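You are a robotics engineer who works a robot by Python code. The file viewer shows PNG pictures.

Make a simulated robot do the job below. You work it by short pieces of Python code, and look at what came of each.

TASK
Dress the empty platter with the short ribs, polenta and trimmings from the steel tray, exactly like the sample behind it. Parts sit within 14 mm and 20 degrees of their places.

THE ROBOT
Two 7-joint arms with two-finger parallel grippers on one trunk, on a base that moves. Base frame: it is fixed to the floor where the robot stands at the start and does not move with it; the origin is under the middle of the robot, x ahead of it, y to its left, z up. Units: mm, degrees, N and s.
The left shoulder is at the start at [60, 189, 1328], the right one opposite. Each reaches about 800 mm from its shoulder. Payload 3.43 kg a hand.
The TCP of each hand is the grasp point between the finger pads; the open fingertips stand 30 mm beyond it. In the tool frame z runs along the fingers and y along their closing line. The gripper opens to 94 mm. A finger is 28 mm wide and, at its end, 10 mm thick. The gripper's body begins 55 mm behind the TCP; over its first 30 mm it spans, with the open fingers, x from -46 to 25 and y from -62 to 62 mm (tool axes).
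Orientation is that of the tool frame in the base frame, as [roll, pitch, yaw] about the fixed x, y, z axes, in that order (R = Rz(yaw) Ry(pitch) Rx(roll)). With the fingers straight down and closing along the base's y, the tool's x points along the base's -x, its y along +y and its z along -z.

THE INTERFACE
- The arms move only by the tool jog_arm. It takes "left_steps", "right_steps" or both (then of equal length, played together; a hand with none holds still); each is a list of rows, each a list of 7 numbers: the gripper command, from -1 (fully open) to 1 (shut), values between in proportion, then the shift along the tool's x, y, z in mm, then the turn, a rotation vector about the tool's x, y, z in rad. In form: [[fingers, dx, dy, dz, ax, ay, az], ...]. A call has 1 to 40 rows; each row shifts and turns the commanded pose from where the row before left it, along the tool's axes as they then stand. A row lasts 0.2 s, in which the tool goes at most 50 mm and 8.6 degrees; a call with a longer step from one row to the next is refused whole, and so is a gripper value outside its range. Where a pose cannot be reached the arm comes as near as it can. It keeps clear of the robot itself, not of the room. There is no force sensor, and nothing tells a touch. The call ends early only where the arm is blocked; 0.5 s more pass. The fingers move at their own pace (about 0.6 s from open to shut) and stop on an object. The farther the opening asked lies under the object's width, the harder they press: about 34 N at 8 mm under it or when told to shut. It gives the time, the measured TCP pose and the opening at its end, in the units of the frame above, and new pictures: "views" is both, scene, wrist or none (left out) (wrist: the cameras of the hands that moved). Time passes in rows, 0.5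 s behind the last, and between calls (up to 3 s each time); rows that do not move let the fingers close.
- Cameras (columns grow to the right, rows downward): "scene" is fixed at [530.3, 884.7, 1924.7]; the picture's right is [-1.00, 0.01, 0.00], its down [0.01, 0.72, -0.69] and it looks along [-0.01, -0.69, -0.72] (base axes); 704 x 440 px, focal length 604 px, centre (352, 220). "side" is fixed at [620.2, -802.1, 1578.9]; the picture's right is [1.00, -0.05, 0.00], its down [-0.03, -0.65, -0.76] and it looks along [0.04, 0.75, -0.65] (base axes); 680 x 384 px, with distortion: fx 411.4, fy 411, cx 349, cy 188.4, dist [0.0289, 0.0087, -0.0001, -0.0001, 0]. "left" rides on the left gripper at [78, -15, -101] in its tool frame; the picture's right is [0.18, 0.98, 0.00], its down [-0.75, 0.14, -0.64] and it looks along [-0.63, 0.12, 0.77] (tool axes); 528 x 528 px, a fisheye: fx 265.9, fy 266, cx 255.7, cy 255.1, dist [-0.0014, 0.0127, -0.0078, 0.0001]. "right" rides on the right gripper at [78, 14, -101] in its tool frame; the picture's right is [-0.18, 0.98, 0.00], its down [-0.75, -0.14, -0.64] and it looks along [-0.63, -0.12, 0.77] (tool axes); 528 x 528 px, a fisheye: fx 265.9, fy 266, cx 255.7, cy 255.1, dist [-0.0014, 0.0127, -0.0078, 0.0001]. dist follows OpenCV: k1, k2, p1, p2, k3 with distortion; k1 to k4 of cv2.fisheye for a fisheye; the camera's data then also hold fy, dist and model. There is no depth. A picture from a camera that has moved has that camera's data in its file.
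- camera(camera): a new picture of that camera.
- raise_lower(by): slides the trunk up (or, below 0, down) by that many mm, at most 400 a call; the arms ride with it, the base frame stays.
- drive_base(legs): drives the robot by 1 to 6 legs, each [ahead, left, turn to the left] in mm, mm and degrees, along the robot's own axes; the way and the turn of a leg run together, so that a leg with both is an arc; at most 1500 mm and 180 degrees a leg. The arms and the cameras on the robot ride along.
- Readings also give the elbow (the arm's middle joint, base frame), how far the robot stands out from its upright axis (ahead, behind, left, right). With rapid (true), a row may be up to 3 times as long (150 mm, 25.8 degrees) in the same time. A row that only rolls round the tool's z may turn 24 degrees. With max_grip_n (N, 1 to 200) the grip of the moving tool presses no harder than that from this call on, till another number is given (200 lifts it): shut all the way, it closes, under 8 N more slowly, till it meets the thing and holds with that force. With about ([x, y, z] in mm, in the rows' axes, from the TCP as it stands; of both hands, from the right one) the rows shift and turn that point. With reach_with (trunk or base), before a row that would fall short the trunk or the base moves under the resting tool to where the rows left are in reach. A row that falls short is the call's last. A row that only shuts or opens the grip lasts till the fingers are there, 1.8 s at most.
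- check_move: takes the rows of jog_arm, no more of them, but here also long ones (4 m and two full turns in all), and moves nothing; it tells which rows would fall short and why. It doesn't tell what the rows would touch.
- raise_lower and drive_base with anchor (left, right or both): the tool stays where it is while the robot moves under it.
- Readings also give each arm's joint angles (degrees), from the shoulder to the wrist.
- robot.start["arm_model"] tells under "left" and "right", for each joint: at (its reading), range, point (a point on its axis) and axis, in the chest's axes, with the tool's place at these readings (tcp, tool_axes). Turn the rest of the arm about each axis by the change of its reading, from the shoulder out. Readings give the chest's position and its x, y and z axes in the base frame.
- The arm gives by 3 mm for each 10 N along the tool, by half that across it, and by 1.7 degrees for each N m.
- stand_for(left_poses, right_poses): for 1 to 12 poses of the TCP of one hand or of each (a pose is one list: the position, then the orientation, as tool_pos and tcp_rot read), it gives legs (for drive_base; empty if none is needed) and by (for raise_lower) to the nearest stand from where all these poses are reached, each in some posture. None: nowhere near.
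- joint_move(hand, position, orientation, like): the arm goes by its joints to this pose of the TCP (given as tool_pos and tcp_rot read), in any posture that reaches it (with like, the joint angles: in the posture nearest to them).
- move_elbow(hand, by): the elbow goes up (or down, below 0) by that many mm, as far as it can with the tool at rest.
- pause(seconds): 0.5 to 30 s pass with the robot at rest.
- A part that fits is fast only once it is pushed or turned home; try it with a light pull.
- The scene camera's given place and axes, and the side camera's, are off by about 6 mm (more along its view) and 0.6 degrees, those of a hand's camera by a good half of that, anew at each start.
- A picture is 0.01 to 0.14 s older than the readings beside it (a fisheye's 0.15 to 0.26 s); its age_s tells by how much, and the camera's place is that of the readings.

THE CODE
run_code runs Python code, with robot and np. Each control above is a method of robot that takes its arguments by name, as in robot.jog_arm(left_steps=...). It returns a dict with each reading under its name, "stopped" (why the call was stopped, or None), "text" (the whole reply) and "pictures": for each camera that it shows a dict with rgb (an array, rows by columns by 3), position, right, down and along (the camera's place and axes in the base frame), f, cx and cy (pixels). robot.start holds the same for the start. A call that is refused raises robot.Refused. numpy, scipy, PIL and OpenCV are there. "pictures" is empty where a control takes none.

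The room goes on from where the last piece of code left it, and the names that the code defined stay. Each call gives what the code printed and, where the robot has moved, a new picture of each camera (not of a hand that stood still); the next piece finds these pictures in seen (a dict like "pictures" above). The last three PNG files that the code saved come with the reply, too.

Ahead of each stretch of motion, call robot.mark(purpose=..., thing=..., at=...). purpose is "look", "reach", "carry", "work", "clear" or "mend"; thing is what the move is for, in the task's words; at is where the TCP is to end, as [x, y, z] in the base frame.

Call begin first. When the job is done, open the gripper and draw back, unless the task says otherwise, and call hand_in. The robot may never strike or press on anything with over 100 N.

Request:
begin()

```text
The code runs in /workdir/runs/start0.
t: 0.0
left_tool_pos: [403.4, 88.6, 1147.0]
left_tcp_rot: [-179.9, -0.2, 180.0]
left_finger_gap: 93.9
left_joint angles: [-16.2, 21.4, 21.0, 107.4, 0.0, 30.2, 16.2]
left_elbow: [244.6, 135.8, 1570.4]
right_tool_pos: [356.2, -212.1, 1104.9]
right_tcp_rot: [180.0, 0.0, -180.0]
right_finger_gap: 94.1
right_joint angles: [4.3, 21.7, 22.9, 121.2, 0.0, 14.2, -4.3]
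right_elbow: [256.8, -203.1, 1565.7]
trunk travel left (down, up): [-900.0, 90.0]
robot x, y, heading: [-1.1, 2.3, -0.0]
stands out: [455.0, 255.0, 270.0, 273.0]
chest position: [1.0, -0.7, 1327.4]
chest axes: [[1.0, 0.0, -0.0015], [0.0, 1.0, 0.0004], [0.0015, -0.0004, 1.0]]
at 0 s; pictures: scene, right, left, side
```

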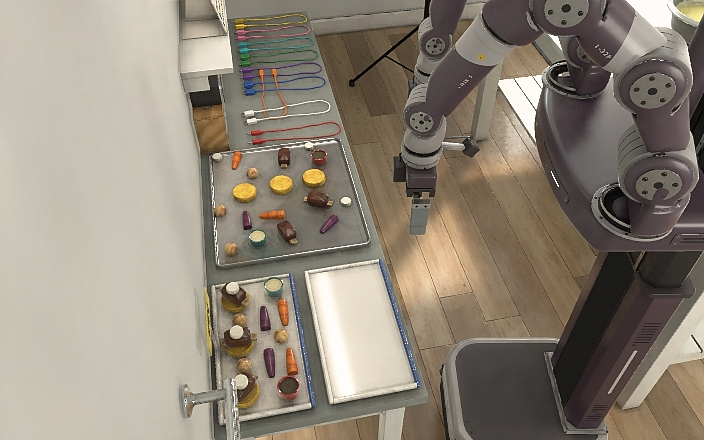

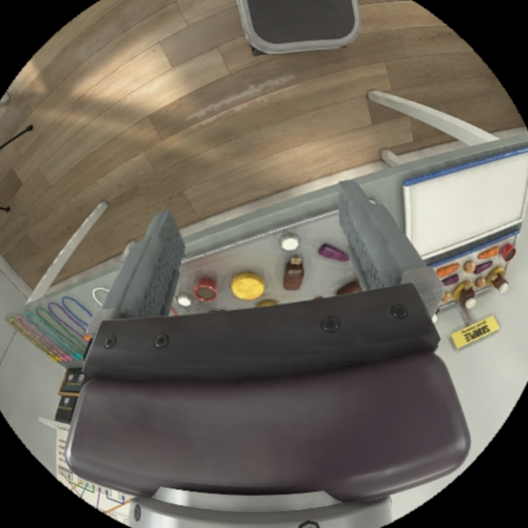

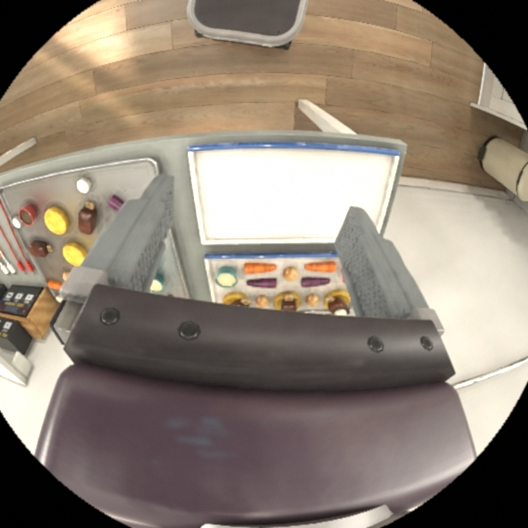

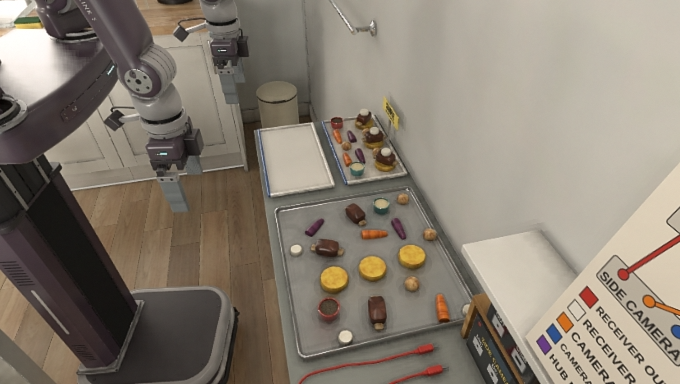

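```python
import cv2, json
from PIL import Image
st=robot.start
print(st.keys())
P=st['pictures']
for k,v in P.items():
    print(k,{a:(b if a!='rgb' else b.shape) for a,b in v.items()})
print(json.dumps(st['arm_model'],default=str))
def crop(pic,box,s,name):
    im=Image.fromarray(pic['rgb']).crop(box)
    im=im.resize((int(im.width*s),int(im.height*s)),Image.BICUBIC)
    im.save(name)
crop(P['scene'],(200,260,430,440),5,'a.png')
crop(P['scene'],(200,130,390,280),6,'b.png')
crop(P['side'],(250,100,420,210),7,'c.png')
```

```text
dict_keys(['stopped', 'text', 't', 'left_tool_pos', 'left_tcp_rot', 'left_finger_gap', 'left_joint angles', 'left_elbow', 'right_tool_pos', 'right_tcp_rot', 'right_finger_gap', 'right_joint angles', 'right_elbow', 'trunk travel left (down, up)', 'robot x, y, heading', 'stands out', 'chest position', 'chest axes', 'pictures', 'arm_model'])
scene {'position': array([ 530.3,  884.7, 1924.7]), 'right': array([-1.    ,  0.0073,  0.    ]), 'down': array([ 0.0053,  0.7231, -0.6908]), 'along': array([-0.0051, -0.6907, -0.7231]), 'f': 604.4, 'cx': 352.0, 'cy': 220.0, 'age_s': 0.104, 'rgb': (440, 704, 3)}
right {'position': array([ 278.9, -196.6, 1205.2]), 'right': array([ 1.842e-01,  9.829e-01, -6.000e-04]), 'down': array([ 0.754 , -0.1409,  0.6416]), 'along': array([ 0.6306, -0.1186, -0.767 ]), 'f': 265.9, 'cx': 255.7, 'cy': 255.1, 'fy': 266.0, 'dist': array([-0.0014,  0.0127, -0.0078,  0.0001]), 'model': 'fisheye', 'age_s': 0.252, 'rgb': (528, 528, 3)}
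left {'position': array([ 325.9,   73. , 1247.6]), 'right': array([-0.1846,  0.9828,  0.0013]), 'down': array([0.7542, 0.1409, 0.6414]), 'along': array([ 0.6302,  0.1193, -0.7672]), 'f': 265.9, 'cx': 255.7, 'cy': 255.1, 'fy': 266.0, 'dist': array([-0.0014,  0.0127, -0.0078,  0.0001]), 'model': 'fisheye', 'age_s': 0.199, 'rgb': (528, 528, 3)}
side {'position': array([ 620.2, -802.1, 1578.9]), 'right': array([ 0.9987, -0.0508,  0.    ]), 'down': array([-0.0332, -0.6541, -0.7557]), 'along': array([ 0.0384,  0.7547, -0.6549]), 'f': 411.4, 'cx': 349.0, 'cy': 188.4, 'fy': 411.0, 'dist': array([ 0.0289,  0.0087, -0.0001, -0.0001,  0.    ]), 'model': 'radial', 'age_s': 0.101, 'rgb': (384, 680, 3)}
{"left": {"at": [-16.22, 21.36, 21.03, 107.37, -0.02, 30.22, 16.23], "range": [[-129.0, 129.0], [-18.0, 155.0], [-26.0, 95.0], [2.0, 147.0], [-164.0, 164.0], [-115.0, 55.0], [-172.0, 172.0]], "point": [[58.2, 189.3, -99.6], [58.0, 189.3, 0.4], [113.3, 173.2, 148.4], [240.5, 136.2, 242.5], [311.2, 115.7, 185.3], [400.4, 89.7, 26.5], [400.6, 89.7, -43.5]], "axis": [[-0.0015, 0.0004, 1.0], [0.2793, 0.9602, 0.0001], [0.2793, 0.9602, 0.0001], [0.2793, 0.9602, 0.0001], [-0.485, 0.141, 0.8631], [0.2795, 0.9601, 0.0002], [-0.002, 0.0004, 1.0]], "slides": [false, false, false, false, false, false, false], "tcp": [400.8, 89.6, -178.5], "tool_axes": [[-1.0, 0.0001, -0.002], [0.0001, 1.0, -0.0004], [0.002, -0.0004, -1.0]]}, "right": {"at": [4.31, 21.68, 22.92, 121.2, 0.01, 14.17, -4.33], "range": [[-129.0, 129.0], [-18.0, 155.0], [-26.0, 95.0], [2.0, 147.0], [-164.0, 164.0], [-115.0, 55.0], [-172.0, 172.0]], "point": [[58.1, -188.4, -99.4], [58.0, -188.3, 0.6], [116.3, -192.7, 148.2], [251.9, -202.9, 237.1], [306.7, -207.0, 161.7], [352.0, -210.5, -16.5], [352.1, -210.5, -86.5]], "axis": [[0.0015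, -0.0004, -1.0], [0.0751, 0.9972, -0.0003], [0.0751, 0.9972, -0.0003], [0.0751, 0.9972, -0.0003], [0.246, -0.0188, -0.9691], [0.0753, 0.9972, -0.0002], [0.002, -0.0004, -1.0]], "slides": [false, false, false, false, false, false, false], "tcp": [352.4, -210.6, -221.5], "tool_axes": [[-1.0, -0.0001, -0.002], [-0.0001, 1.0, -0.0004], [0.002, -0.0004, -1.0]]}}
at 0 s; pictures: a.png, b.png, c.png
```

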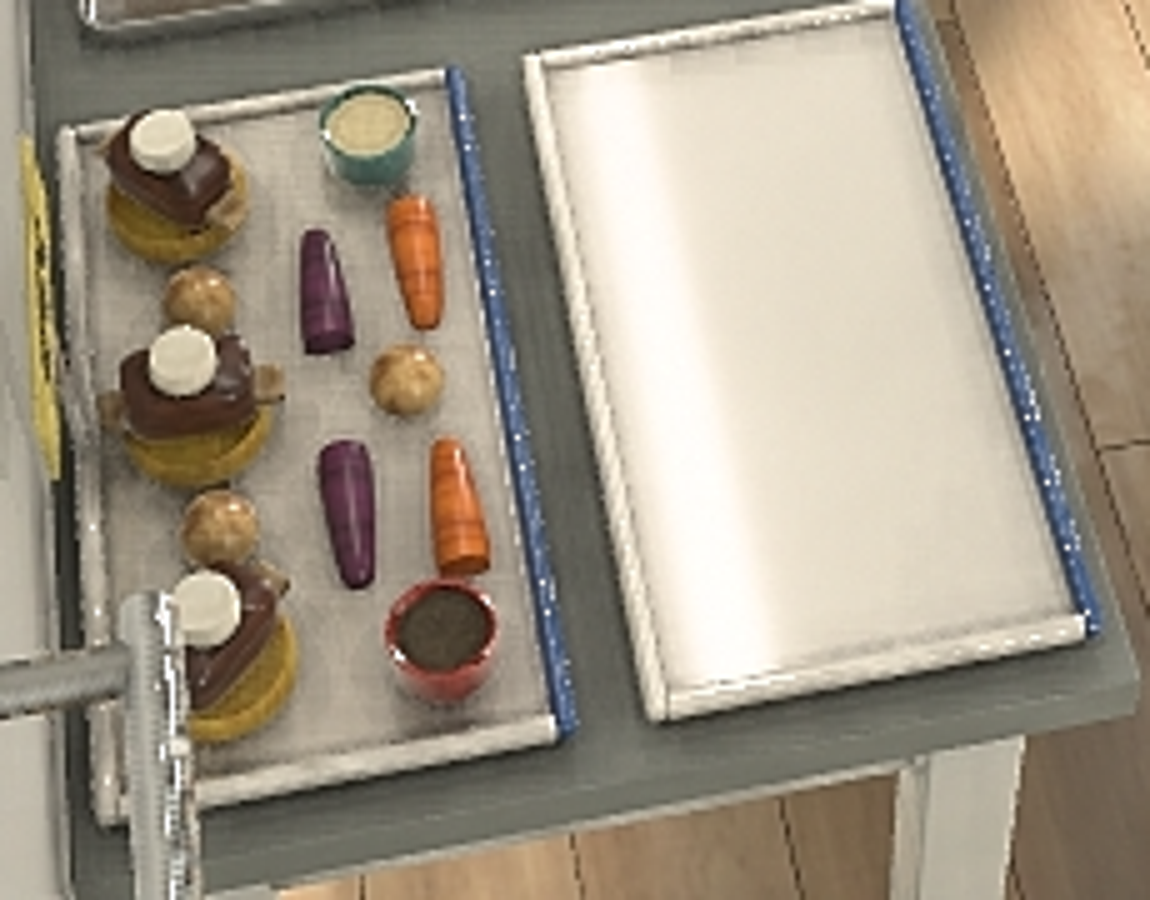

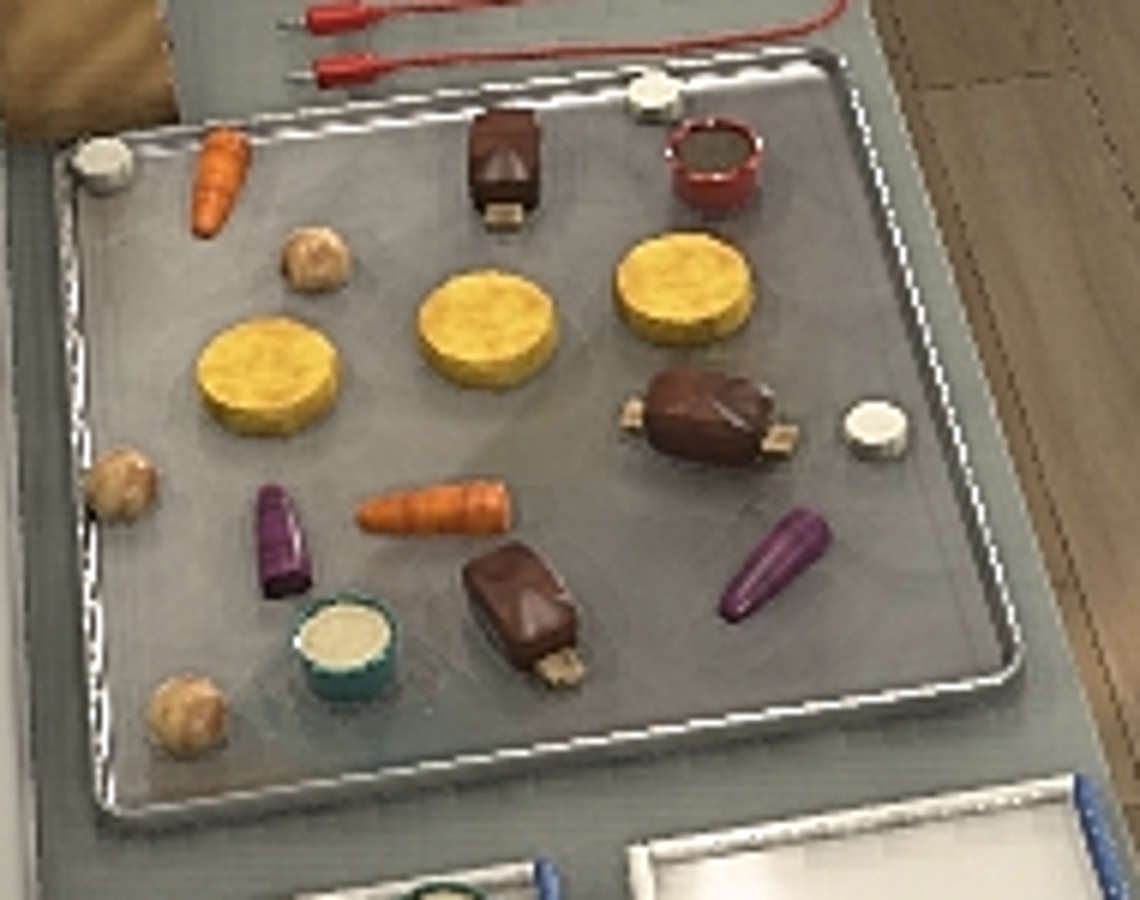

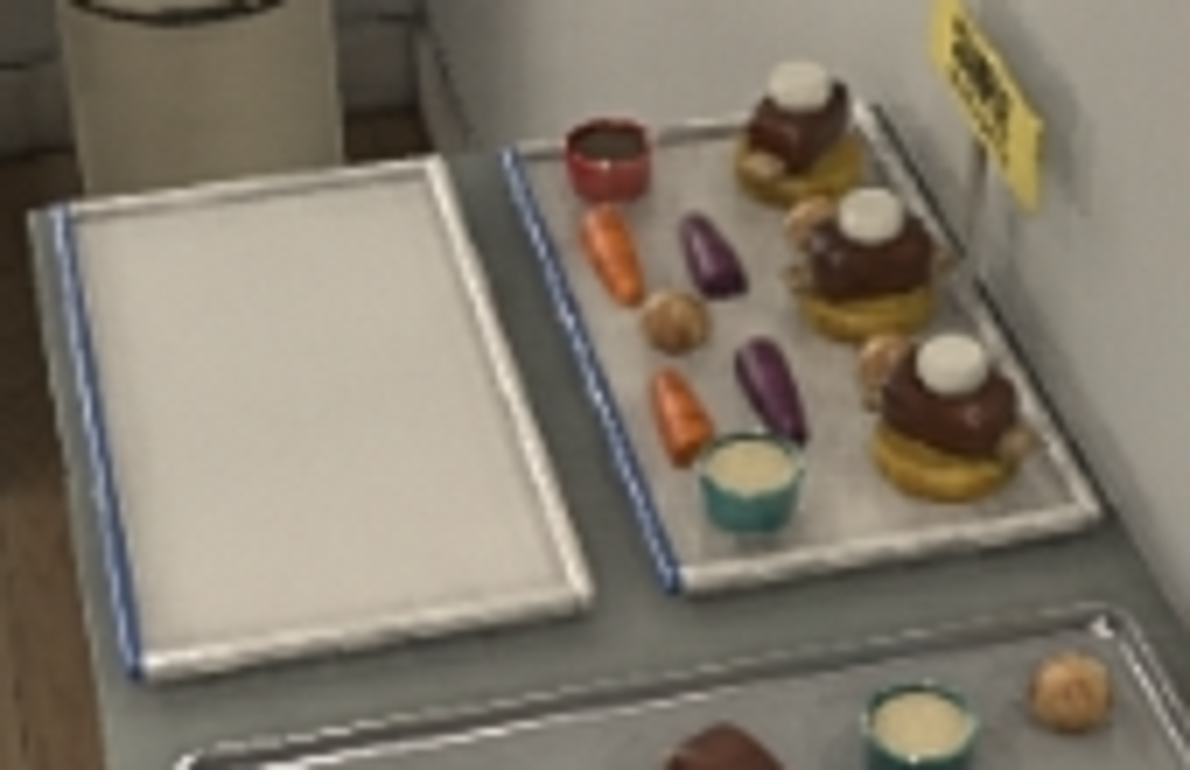

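```python
crop(P['side'],(265,175,485,370),5,'a.png')
crop(P['left'],(170,125,420,325),5,'b.png')
crop(P['right'],(160,130,528,360),3.5,'c.png')
```

```text
at 0 s; pictures: a.png, b.png, c.png
```

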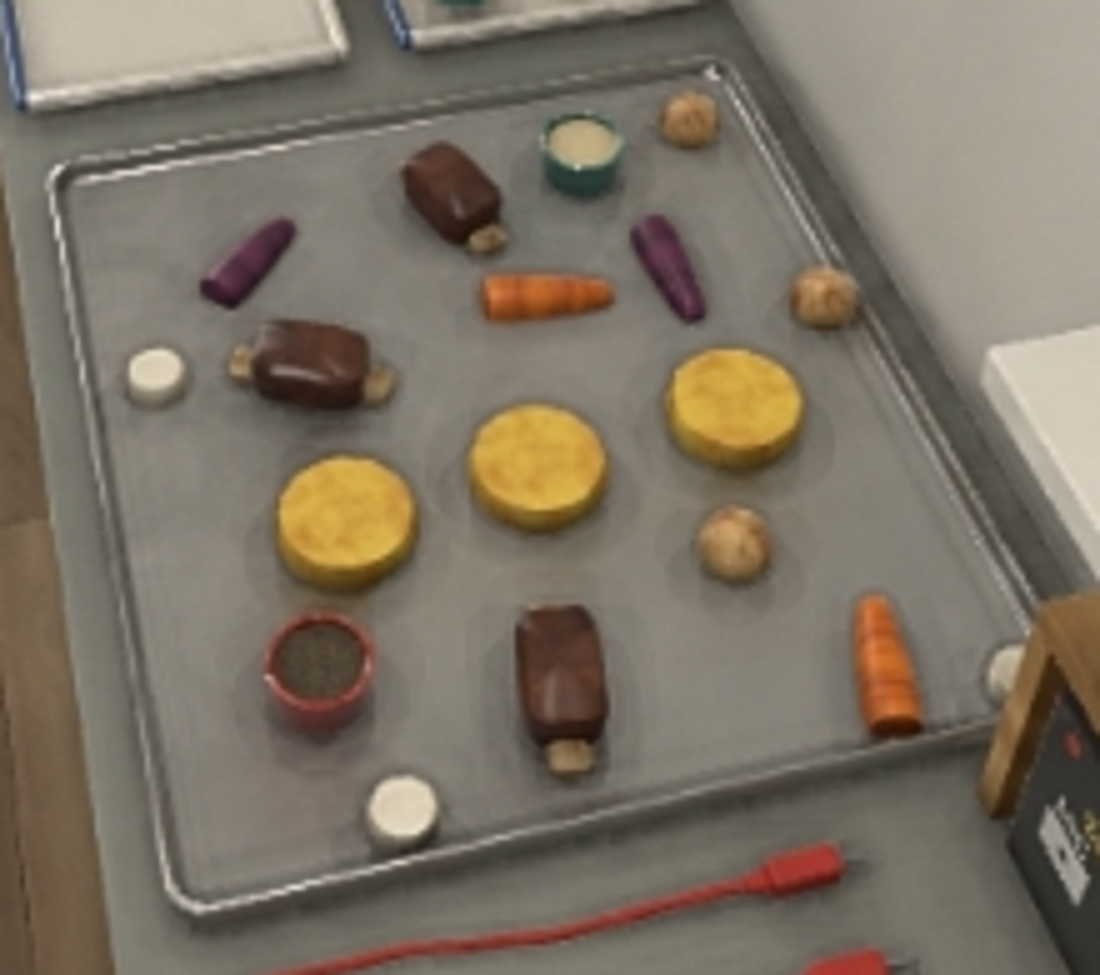

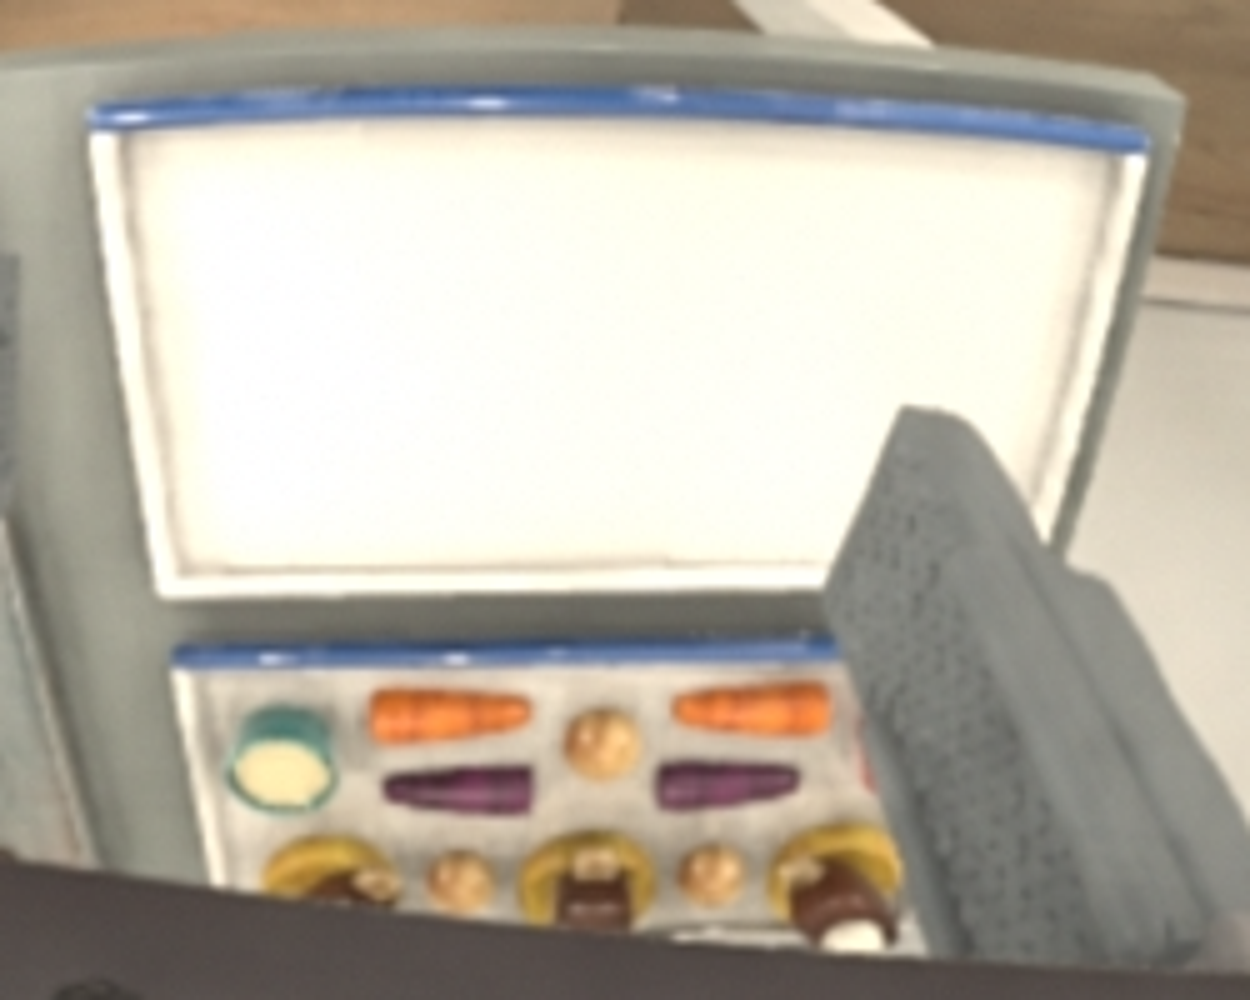

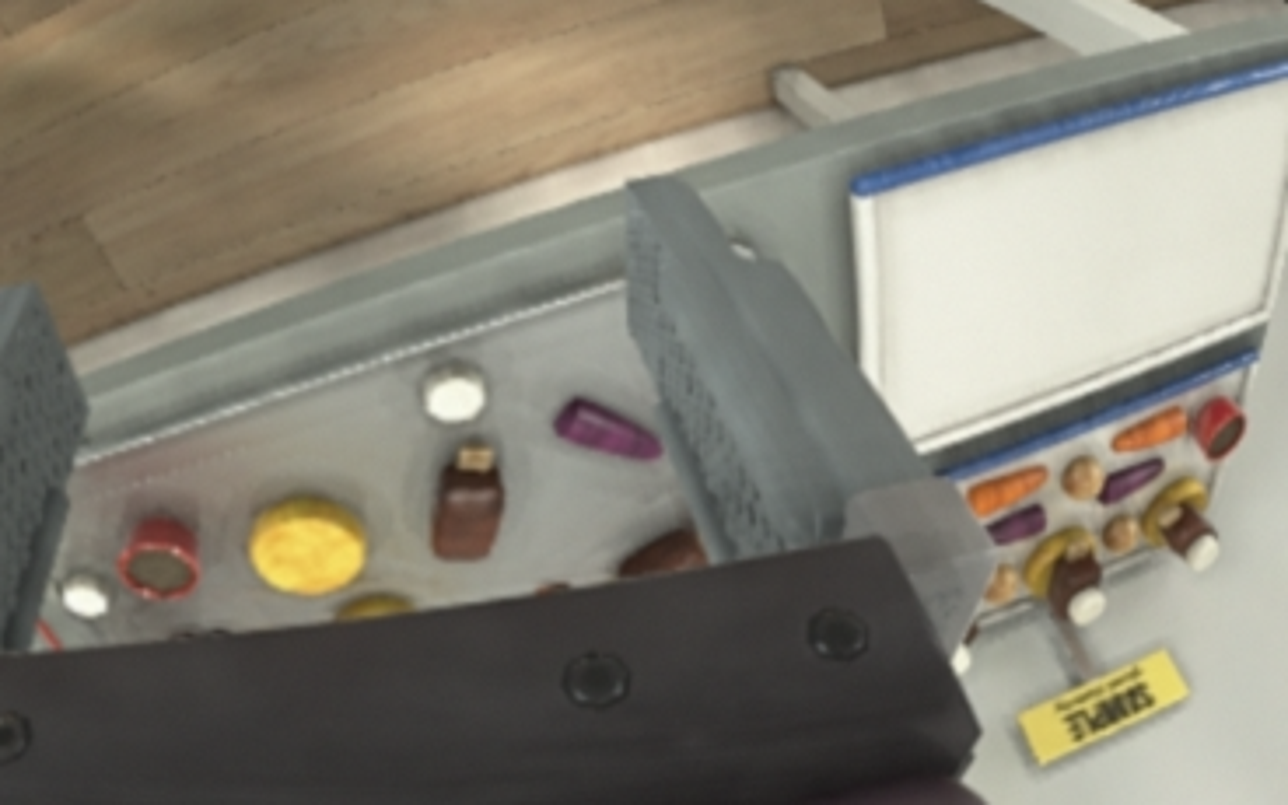

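```python
from scipy.spatial.transform import Rotation as Rot
from scipy.optimize import least_squares
def camR(c): return np.array([c['right'],c['down'],c['along']],float)
def orth(M):
    U,_,V=np.linalg.svd(M); return U@V
def proj(c,X):
    X=np.atleast_2d(np.array(X,float)); q=(X-c['position'])@camR(c).T
    fx=c['f']; fy=c.get('fy',fx); m=c.get('model')
    if m=='fisheye':
        r=np.hypot(q[:,0],q[:,1]); th=np.arctan2(r,q[:,2]); k=c['dist']
        d=th*(1+k[0]*th**2+k[1]*th**4+k[2]*th**6+k[3]*th**8)
        x=q[:,0]/np.maximum(r,1e-9)*d; y=q[:,1]/np.maximum(r,1e-9)*d
    else:
        x=q[:,0]/q[:,2]; y=q[:,1]/q[:,2]
        if m=='radial':
            k1,k2,p1,p2,k3=c['dist']; r2=x*x+y*y; g=1+k1*r2+k2*r2**2+k3*r2**3
            x,y=x*g+2*p1*x*y+p2*(r2+2*x*x), y*g+p1*(r2+2*y*y)+2*p2*x*y
    return np.stack([fx*x+c['cx'],fy*y+c['cy']],1)
def ray(c,uv):
    uv=np.atleast_2d(np.array(uv,float))
    fx=c['f']; fy=c.get('fy',fx); m=c.get('model')
    x=(uv[:,0]-c['cx'])/fx; y=(uv[:,1]-c['cy'])/fy
    if m=='fisheye':
        d=np.hypot(x,y); th=d.copy(); k=c['dist']
        for _ in range(20): th=d/(1+k[0]*th**2+k[1]*th**4+k[2]*th**6+k[3]*th**8)
        s=np.sin(th)/np.maximum(d,1e-9); q=np.stack([x*s,y*s,np.cos(th)],1)
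    else:
        if m=='radial':
            k1,k2,p1,p2,k3=c['dist']; x0,y0=x.copy(),y.copy()
            for _ in range(20):
                r2=x*x+y*y; g=1+k1*r2+k2*r2**2+k3*r2**3
                x,y=(x0-2*p1*x*y-p2*(r2+2*x*x))/g,(y0-p1*(r2+2*y*y)-2*p2*x*y)/g
        q=np.stack([x,y,np.ones_like(x)],1)
    d=q@camR(c); return d/np.linalg.norm(d,axis=1,keepdims=True)
def onz(c,uv,z):
    d=ray(c,uv); t=(z-c['position'][2])/d[:,2]; o=c['position']+d*t[:,None]
    return o[0] if len(o)==1 else o
def tri(obs):
    A=np.zeros((3,3));b=np.zeros(3)
    for c,uv in obs:
        d=ray(c,uv)[0]; M=np.eye(3)-np.outer(d,d); A+=M; b+=M@c['position']
    return np.linalg.solve(A,b)
def adj(c,p):
    c2=dict(c); R=orth(camR(c)); R2=Rot.from_rotvec(p[3:6]).as_matrix().T@R
    c2['position']=np.array(c['position'])+R.T@p[:3]; c2['right'],c2['down'],c2['along']=R2
    return c2
def cv(o,s,d): return {k:(o[0]+v[0]/s,o[1]+v[1]/s) for k,v in d.items()}
OB={'scene':{**cv((200,260),5,dict(St=(368,122),Sr=(442,628),SoF=(407,380),SoR=(199,298),SoL=(220,526),SwR=(163,134),SwM=(183,352),SwL=(205,600),EBR=(533,62),EBL=(657,708),EFL=(1090,622),SFR=(455,75),SBR=(68,133),SFL=(567,722))),
 **cv((200,130),6,dict(W1=(876,421),W2=(654,90),r=(714,151),t=(344,634),P1=(684,276),P2=(487,316),P3=(268,364),O1=(316,259),O2=(122,484),O3=(188,715),EFR=(1085,780)))},
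 'side':{**cv((250,100),7,dict(St=(751,465),Sr=(608,142),SoF=(675,321),SwR=(952,355),SwM=(870,206),SwL=(800,76),EFR=(134,667),EBR=(581,590),EBL=(433,162),EFL=(58,210),SFR=(672,576),SBR=(1089,507),SFL=(508,152))),
 **cv((265,175),5,dict(W1=(155,370),W2=(402,803),r=(320,662),t=(582,142),P1=(346,512),P2=(538,456),P3=(736,396),O1=(735,543),O2=(824,297),O3=(689,119)))},
 'left':cv((170,125),5,dict(St=(283,772),SoF=(603,743),SoR=(461,880),SoL=(711,875),EFR=(100,122),EBR=(168,590),EFL=(1138,145),SFR=(180,660))),
 'right':cv((160,130),3.5,dict(Sr=(1225,437),SoF=(1083,478),SwM=(1087,607),SwL=(1203,553),SoL=(1121,534),W1=(453,400),W2=(84,599),r=(160,573),P1=(307,553),EFR=(860,188)))}
names=sorted({n for c in OB for n in OB[c]})
X0={n:tri([(P[c],OB[c][n]) for c in OB if n in OB[c]]) for n in names}
cams=list(OB)
sig={'scene':(4,4,6,.008),'side':(4,4,6,.008),'left':(2.5,2.5,3,.005),'right':(2.5,2.5,3,.005)}
def res(v):
    out=[]; X=dict(zip(names,v[24:].reshape(-1,3)))
    for i,c in enumerate(cams):
        p=v[6*i:6*i+6]; C=adj(P[c],p); s=sig[c]
        out+=list(p/np.array([s[0],s[1],s[2],s[3],s[3],s[3]]))
        ns=list(OB[c]); out+=list(((proj(C,[X[n] for n in ns])-np.array([OB[c][n] for n in ns]))/0.5).ravel())
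    for g in (['P1','P2','P3'],['O1','O2','O3'],['W1','W2'],['r','t'],['EFR','EBR','EBL','EFL','SFR','SBR','SFL'],['SwR','SwM','SwL'],['SoF','SoR','SoL'],['St','Sr']):
        z=np.array([X[n][2] for n in g]); out+=list((z-z.mean())/0.7)
    return np.array(out)
s=least_squares(res,np.r_[np.zeros(24),np.array([X0[n] for n in names]).ravel()],loss='soft_l1',x_scale='jac')
X=dict(zip(names,s.x[24:].reshape(-1,3)))
np.set_printoptions(precision=1,suppress=True,linewidth=150)
CP={c:s.x[6*i:6*i+6] for i,c in enumerate(cams)}
for c in cams: print(c,CP[c][:3],np.degrees(CP[c][3:]).round(2).tolist())
C0={c:adj(P[c],CP[c]) for c in cams}
for n in names: print(n,X0[n],X[n],[ (c,(proj(C0[c],X[n])[0]-OB[c][n]).round(1).tolist()) for c in cams if n in OB[c]])
```

```text
scene [ 1.3 -1.4 -0.8] [0.13, 0.07, -0.33]
side [ 1.4 -1.   0.5] [0.12, -0.01, 0.01]
left [-0.4  0.3  3.6] [-0.1, -0.06, 0.15]
right [-0.1 -0.9 -2. ] [0.06, 0.15, 0.19]
EBL [561.8 346.2 867.1] [560.2 345.2 872.8] [('scene', [0.0, -0.1]), ('side', [0.1, -0.3])]
EBR [623.5  35.2 869.3] [622.2  34.7 873.2] [('scene', [-0.3, -0.4]), ('side', [0.3, 0.0]), ('left', [0.3, -0.8])]
EFL [393.6 313.3 868. ] [393.6 310.5 873.1] [('scene', [0.8, 0.1]), ('side', [0.2, 0.1]), ('left', [-0.2, 0.2])]
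EFR [456.7  -0.2 868.3] [455.8   0.2 872.9] [('scene', [-0.4, 0.2]), ('side', [-0.2, -0.1]), ('left', [-0.2, -0.1]), ('right', [0.1, -0.0])]
O1 [ 778.6 -292.8  870.2] [ 777.6 -292.9  874.2] [('scene', [0.0, 0.2]), ('side', [0.0, 0.1])]
O2 [ 843.4 -156.9  869.2] [ 841.9 -157.3  873.9] [('scene', [-0.0, -0.1]), ('side', [-0.0, -0.1])]
O3 [799.6 -31.6 869.6] [798.  -32.2 874. ] [('scene', [0.0, -0.0]), ('side', [0.0, -0.1])]
P1 [ 618.5 -274.6  878. ] [ 617.1 -274.   881.1] [('scene', [-0.0, 0.4]), ('side', [-0.2, -0.0]), ('right', [-0.1, 0.3])]
P2 [ 700.6 -249.   876.7] [ 699.7 -249.5  881.3] [('scene', [-0.1, 0.1]), ('side', [-0.0, 0.1])]
P3 [ 790.5 -220.2  876.5] [ 789.3 -220.6  881.1] [('scene', [-0.1, -0.1]), ('side', [-0.1, -0.0])]
SBR [823.9  76.1 869.1] [822.2  75.4 873. ] [('scene', [0.1, 0.0]), ('side', [0.1, 0.0])]
SFL [595.8 352.1 867.9] [594.  350.9 872.9] [('scene', [-0.1, -0.0]), ('side', [-0.2, -0.1])]
SFR [657.8  41.9 868.4] [656.2  41.3 872.9] [('scene', [-0.1, -0.6]), ('side', [-0.0, 0.1]), ('left', [0.4, -0.1])]
SoF [666.8 205.8 874. ] [664.5 204.5 878.8] [('scene', [-0.1, -0.3]), ('side', [-0.2, -0.4]), ('left', [0.1, 0.2]), ('right', [-0.0, -0.1])]
SoL [735.8 274.5 875.8] [732.  272.3 879.4] [('scene', [-0.1, 0.1]), ('left', [0.0, -0.1]), ('right', [-0.2, -0.2])]
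SoR [756.8 167.8 875.8] [753.2 166.1 879.2] [('scene', [0.1, 0.2]), ('left', [-0.2, 0.1])]
Sr [642.9 323.9 889.1] [641.  323.2 892.9] [('scene', [-0.0, 0.0]), ('side', [0.2, 0.1]), ('right', [0.0, -0.3])]
St [690.7  85.1 888.2] [688.9  84.4 892.4] [('scene', [0.2, 0.0]), ('side', [-0.1, -0.1]), ('left', [-0.1, 0.3])]
SwL [728.  328.1 917. ] [725.7 327.3 921. ] [('scene', [-0.0, 0.1]), ('side', [-0.3, 0.4]), ('right', [0.1, 0.5])]
SwM [749.4 220.4 917.5] [747.4 219.9 921.1] [('scene', [0.0, 0.1]), ('side', [-0.1, 0.3]), ('right', [0.1, 0.3])]
SwR [771.  113.7 917.4] [769.5 112.9 921.2] [('scene', [0.0, 0.0]), ('side', [0.0, 0.1])]
W1 [ 536.  -190.2  874.1] [ 534.5 -189.9  878.2] [('scene', [0.0, -0.1]), ('side', [-0.0, -0.1]), ('right', [0.0, 0.0])]
W2 [ 636.5 -405.   875.7] [ 635.1 -404.3  878.5] [('scene', [0.3, -0.0]), ('side', [0.0, 0.3]), ('right', [0.4, 0.1])]
r [ 608.  -349.7  886.6] [ 606.8 -349.2  888.8] [('scene', [-0.1, -0.0]), ('side', [0.4, -0.2]), ('right', [-0.3, -1.1])]
t [740.8 -60.8 883.4] [739.5 -61.5 888.4] [('scene', [0.1, -0.2]), ('side', [0.1, -0.2])]
at 0 s; pictures: none, as the robot has not moved
```

```python
from PIL import ImageDraw
def ortho(c,x0,x1,y0,y1,z,s=3,grid=50):
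    # picture: up=+x, left=+y
    xs=x1-(np.arange(int((x1-x0)*s))+.5)/s; ys=y1-(np.arange(int((y1-y0)*s))+.5)/s
    XX,YY=np.meshgrid(xs,ys,indexing='ij')
    uv=proj(c,np.stack([XX.ravel(),YY.ravel(),np.full(XX.size,z)],1)).reshape(*XX.shape,2).astype(np.float32)-0.5
    im=Image.fromarray(cv2.remap(np.ascontiguousarray(c['rgb']),uv[...,0],uv[...,1],cv2.INTER_CUBIC))
    d=ImageDraw.Draw(im,'RGBA')
    if grid:
        for x in range(int(np.ceil(x0/grid))*grid,int(x1)+1,grid):
            d.line([(0,(x1-x)*s),(im.width,(x1-x)*s)],fill=(0,255,255,70)); d.text((2,(x1-x)*s),str(x),fill=(0,0,255,255))
        for y in range(int(np.ceil(y0/grid))*grid,int(y1)+1,grid):
            d.line([((y1-y)*s,0),((y1-y)*s,im.height)],fill=(0,255,255,70)); d.text(((y1-y)*s+2,2),str(y),fill=(0,0,255,255))
    return im
def hcat(ims):
    o=Image.new('RGB',(sum(i.width for i in ims),max(i.height for i in ims))); x=0
    for i in ims: o.paste(i,(x,0)); x+=i.width
    return o
def vcat(ims):
    o=Image.new('RGB',(max(i.width for i in ims),sum(i.height for i in ims))); y=0
    for i in ims: o.paste(i,(0,y)); y+=i.height
    return o
ortho(C0['scene'],450,950,-470,30,872,2.4).save('a.png')
ortho(C0['side'],450,950,-470,30,872,2.4).save('b.png')
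vcat([hcat([ortho(C0['scene'],580,830,30,370,876,2.2),ortho(C0['side'],580,830,30,370,876,2.2)]),hcat([ortho(C0['left'],580,830,30,370,876,2.2),ortho(C0['right'],580,830,30,370,876,2.2)])]).save('c.png')
```

```text
at 0 s; pictures: a.png, b.png, c.png
```

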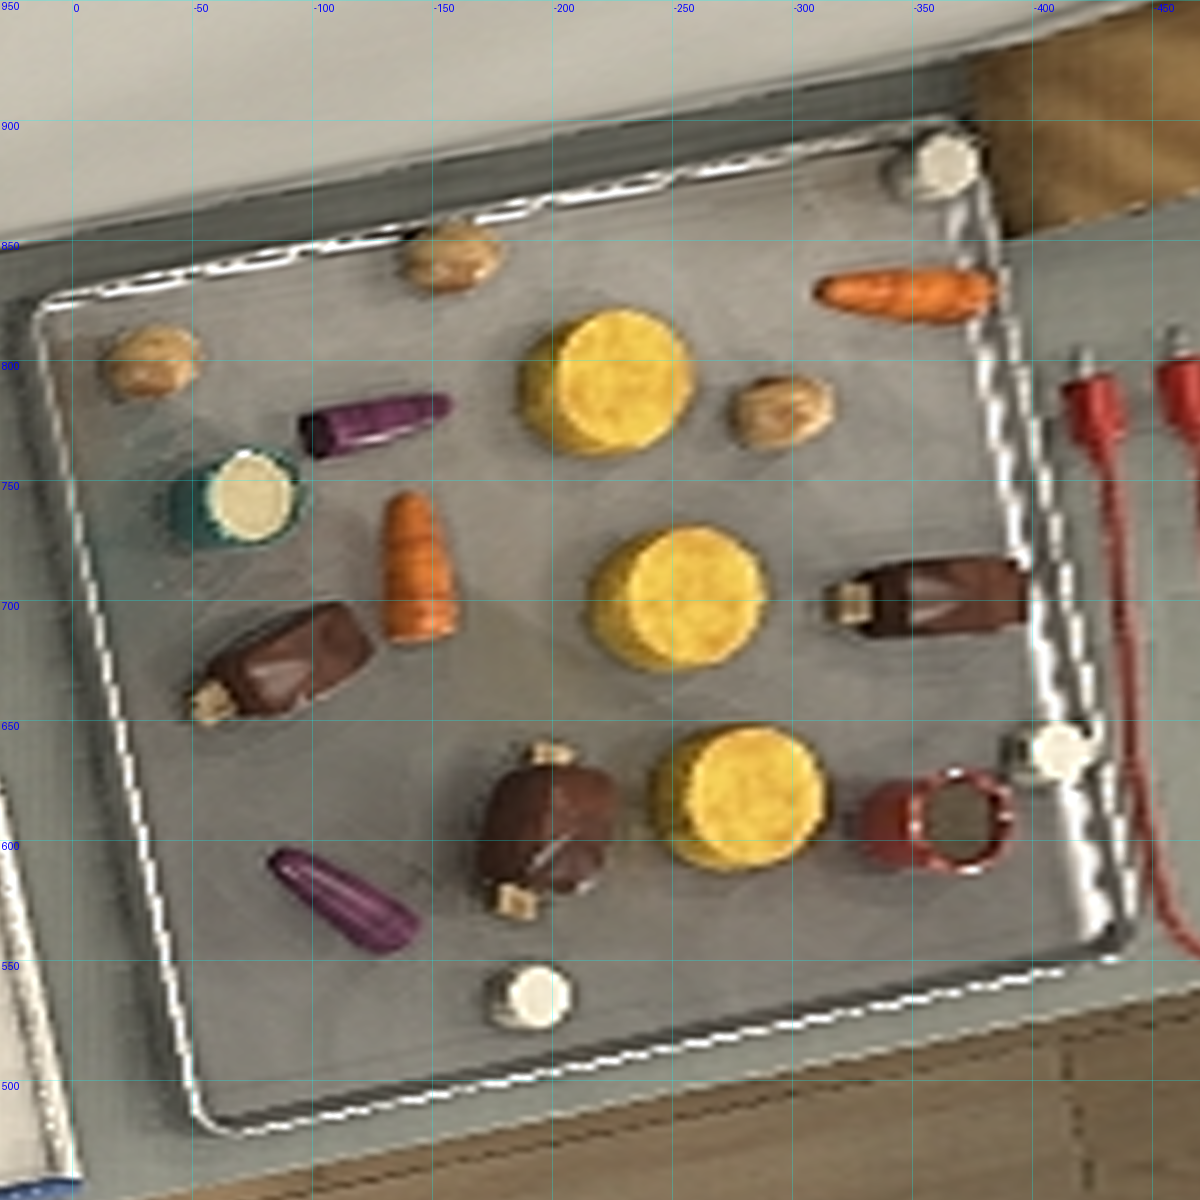

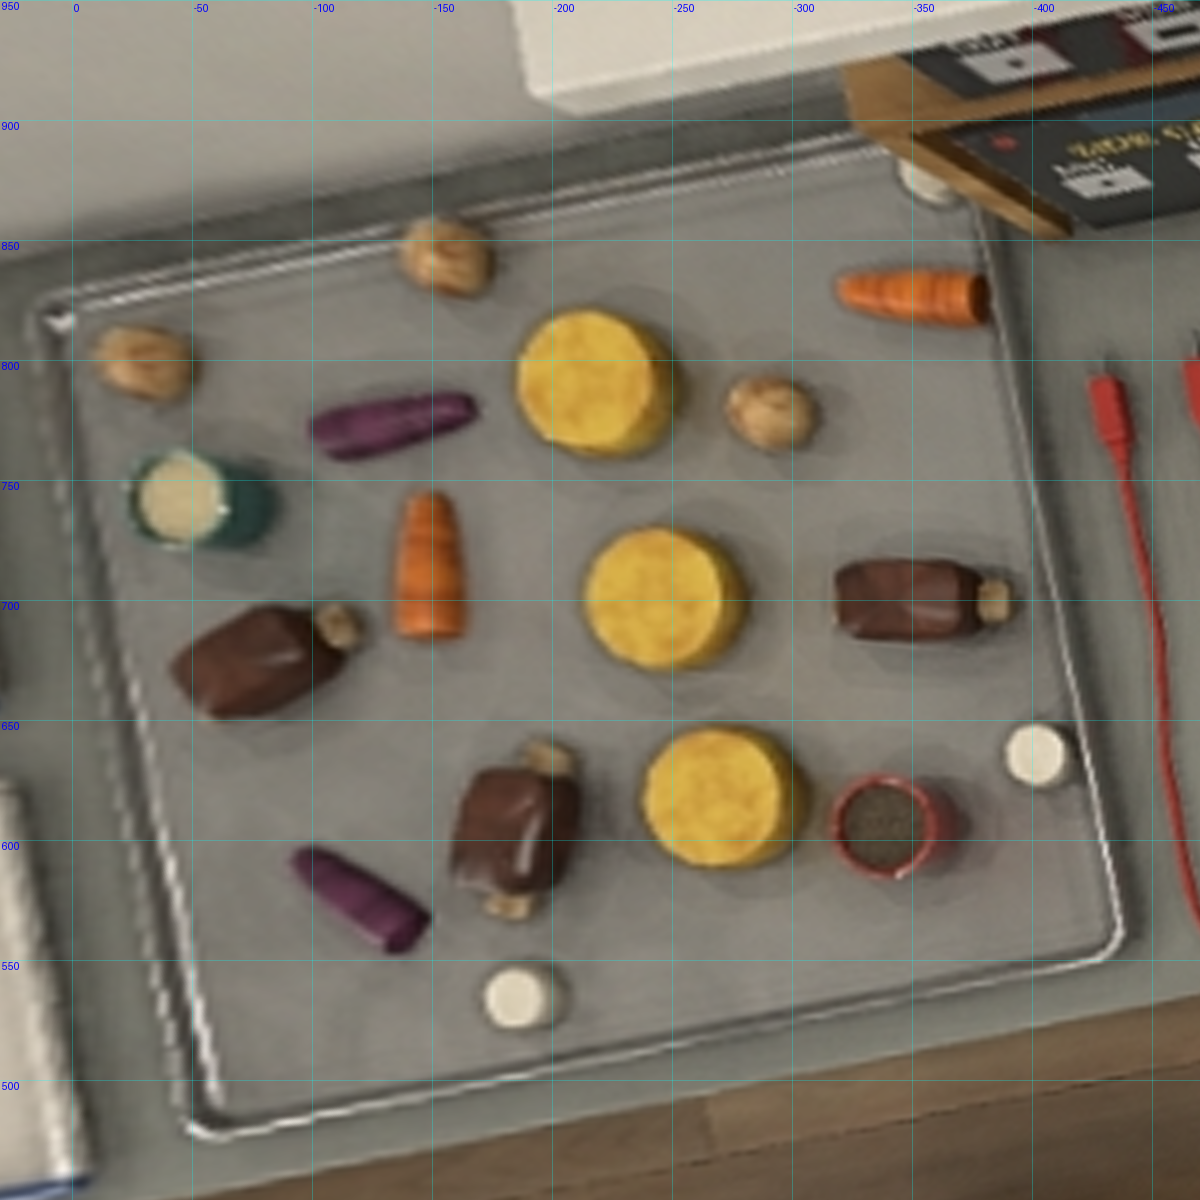

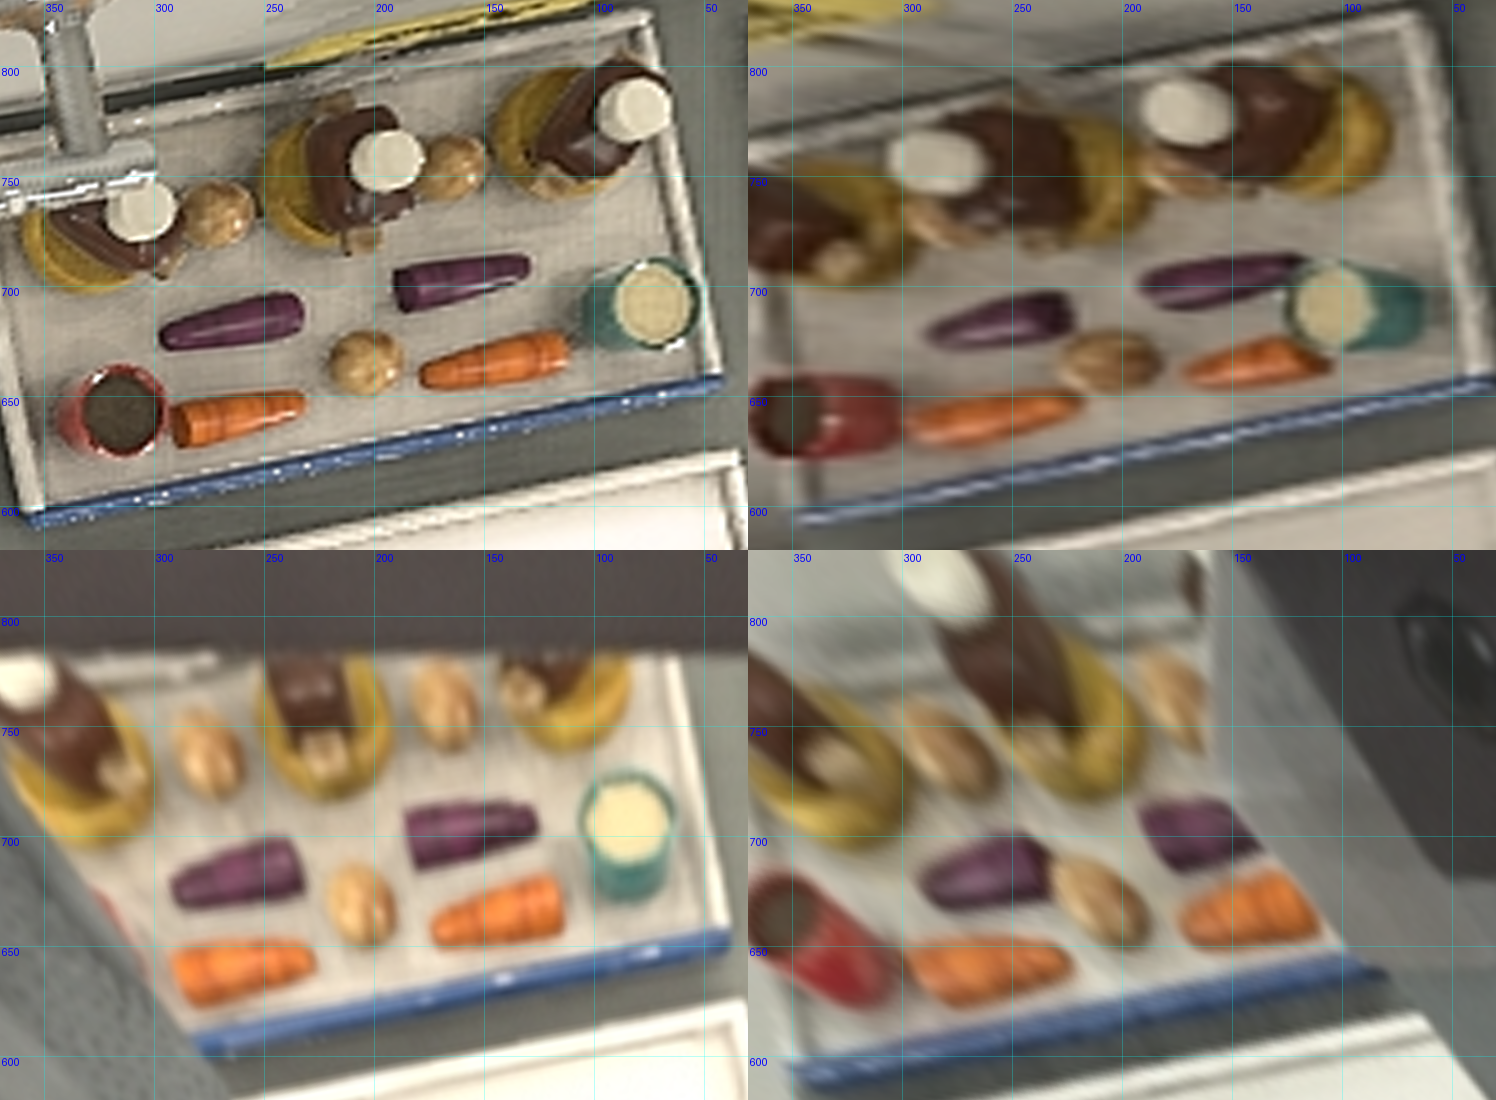

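```python
crop(P['scene'],(160,0,320,190),6,'a.png')
crop(P['side'],(420,160,680,384),4.5,'b.png')
crop(P['right'],(0,270,200,528),4.5,'c.png')
```

```text
at 0 s; pictures: a.png, b.png, c.png
```

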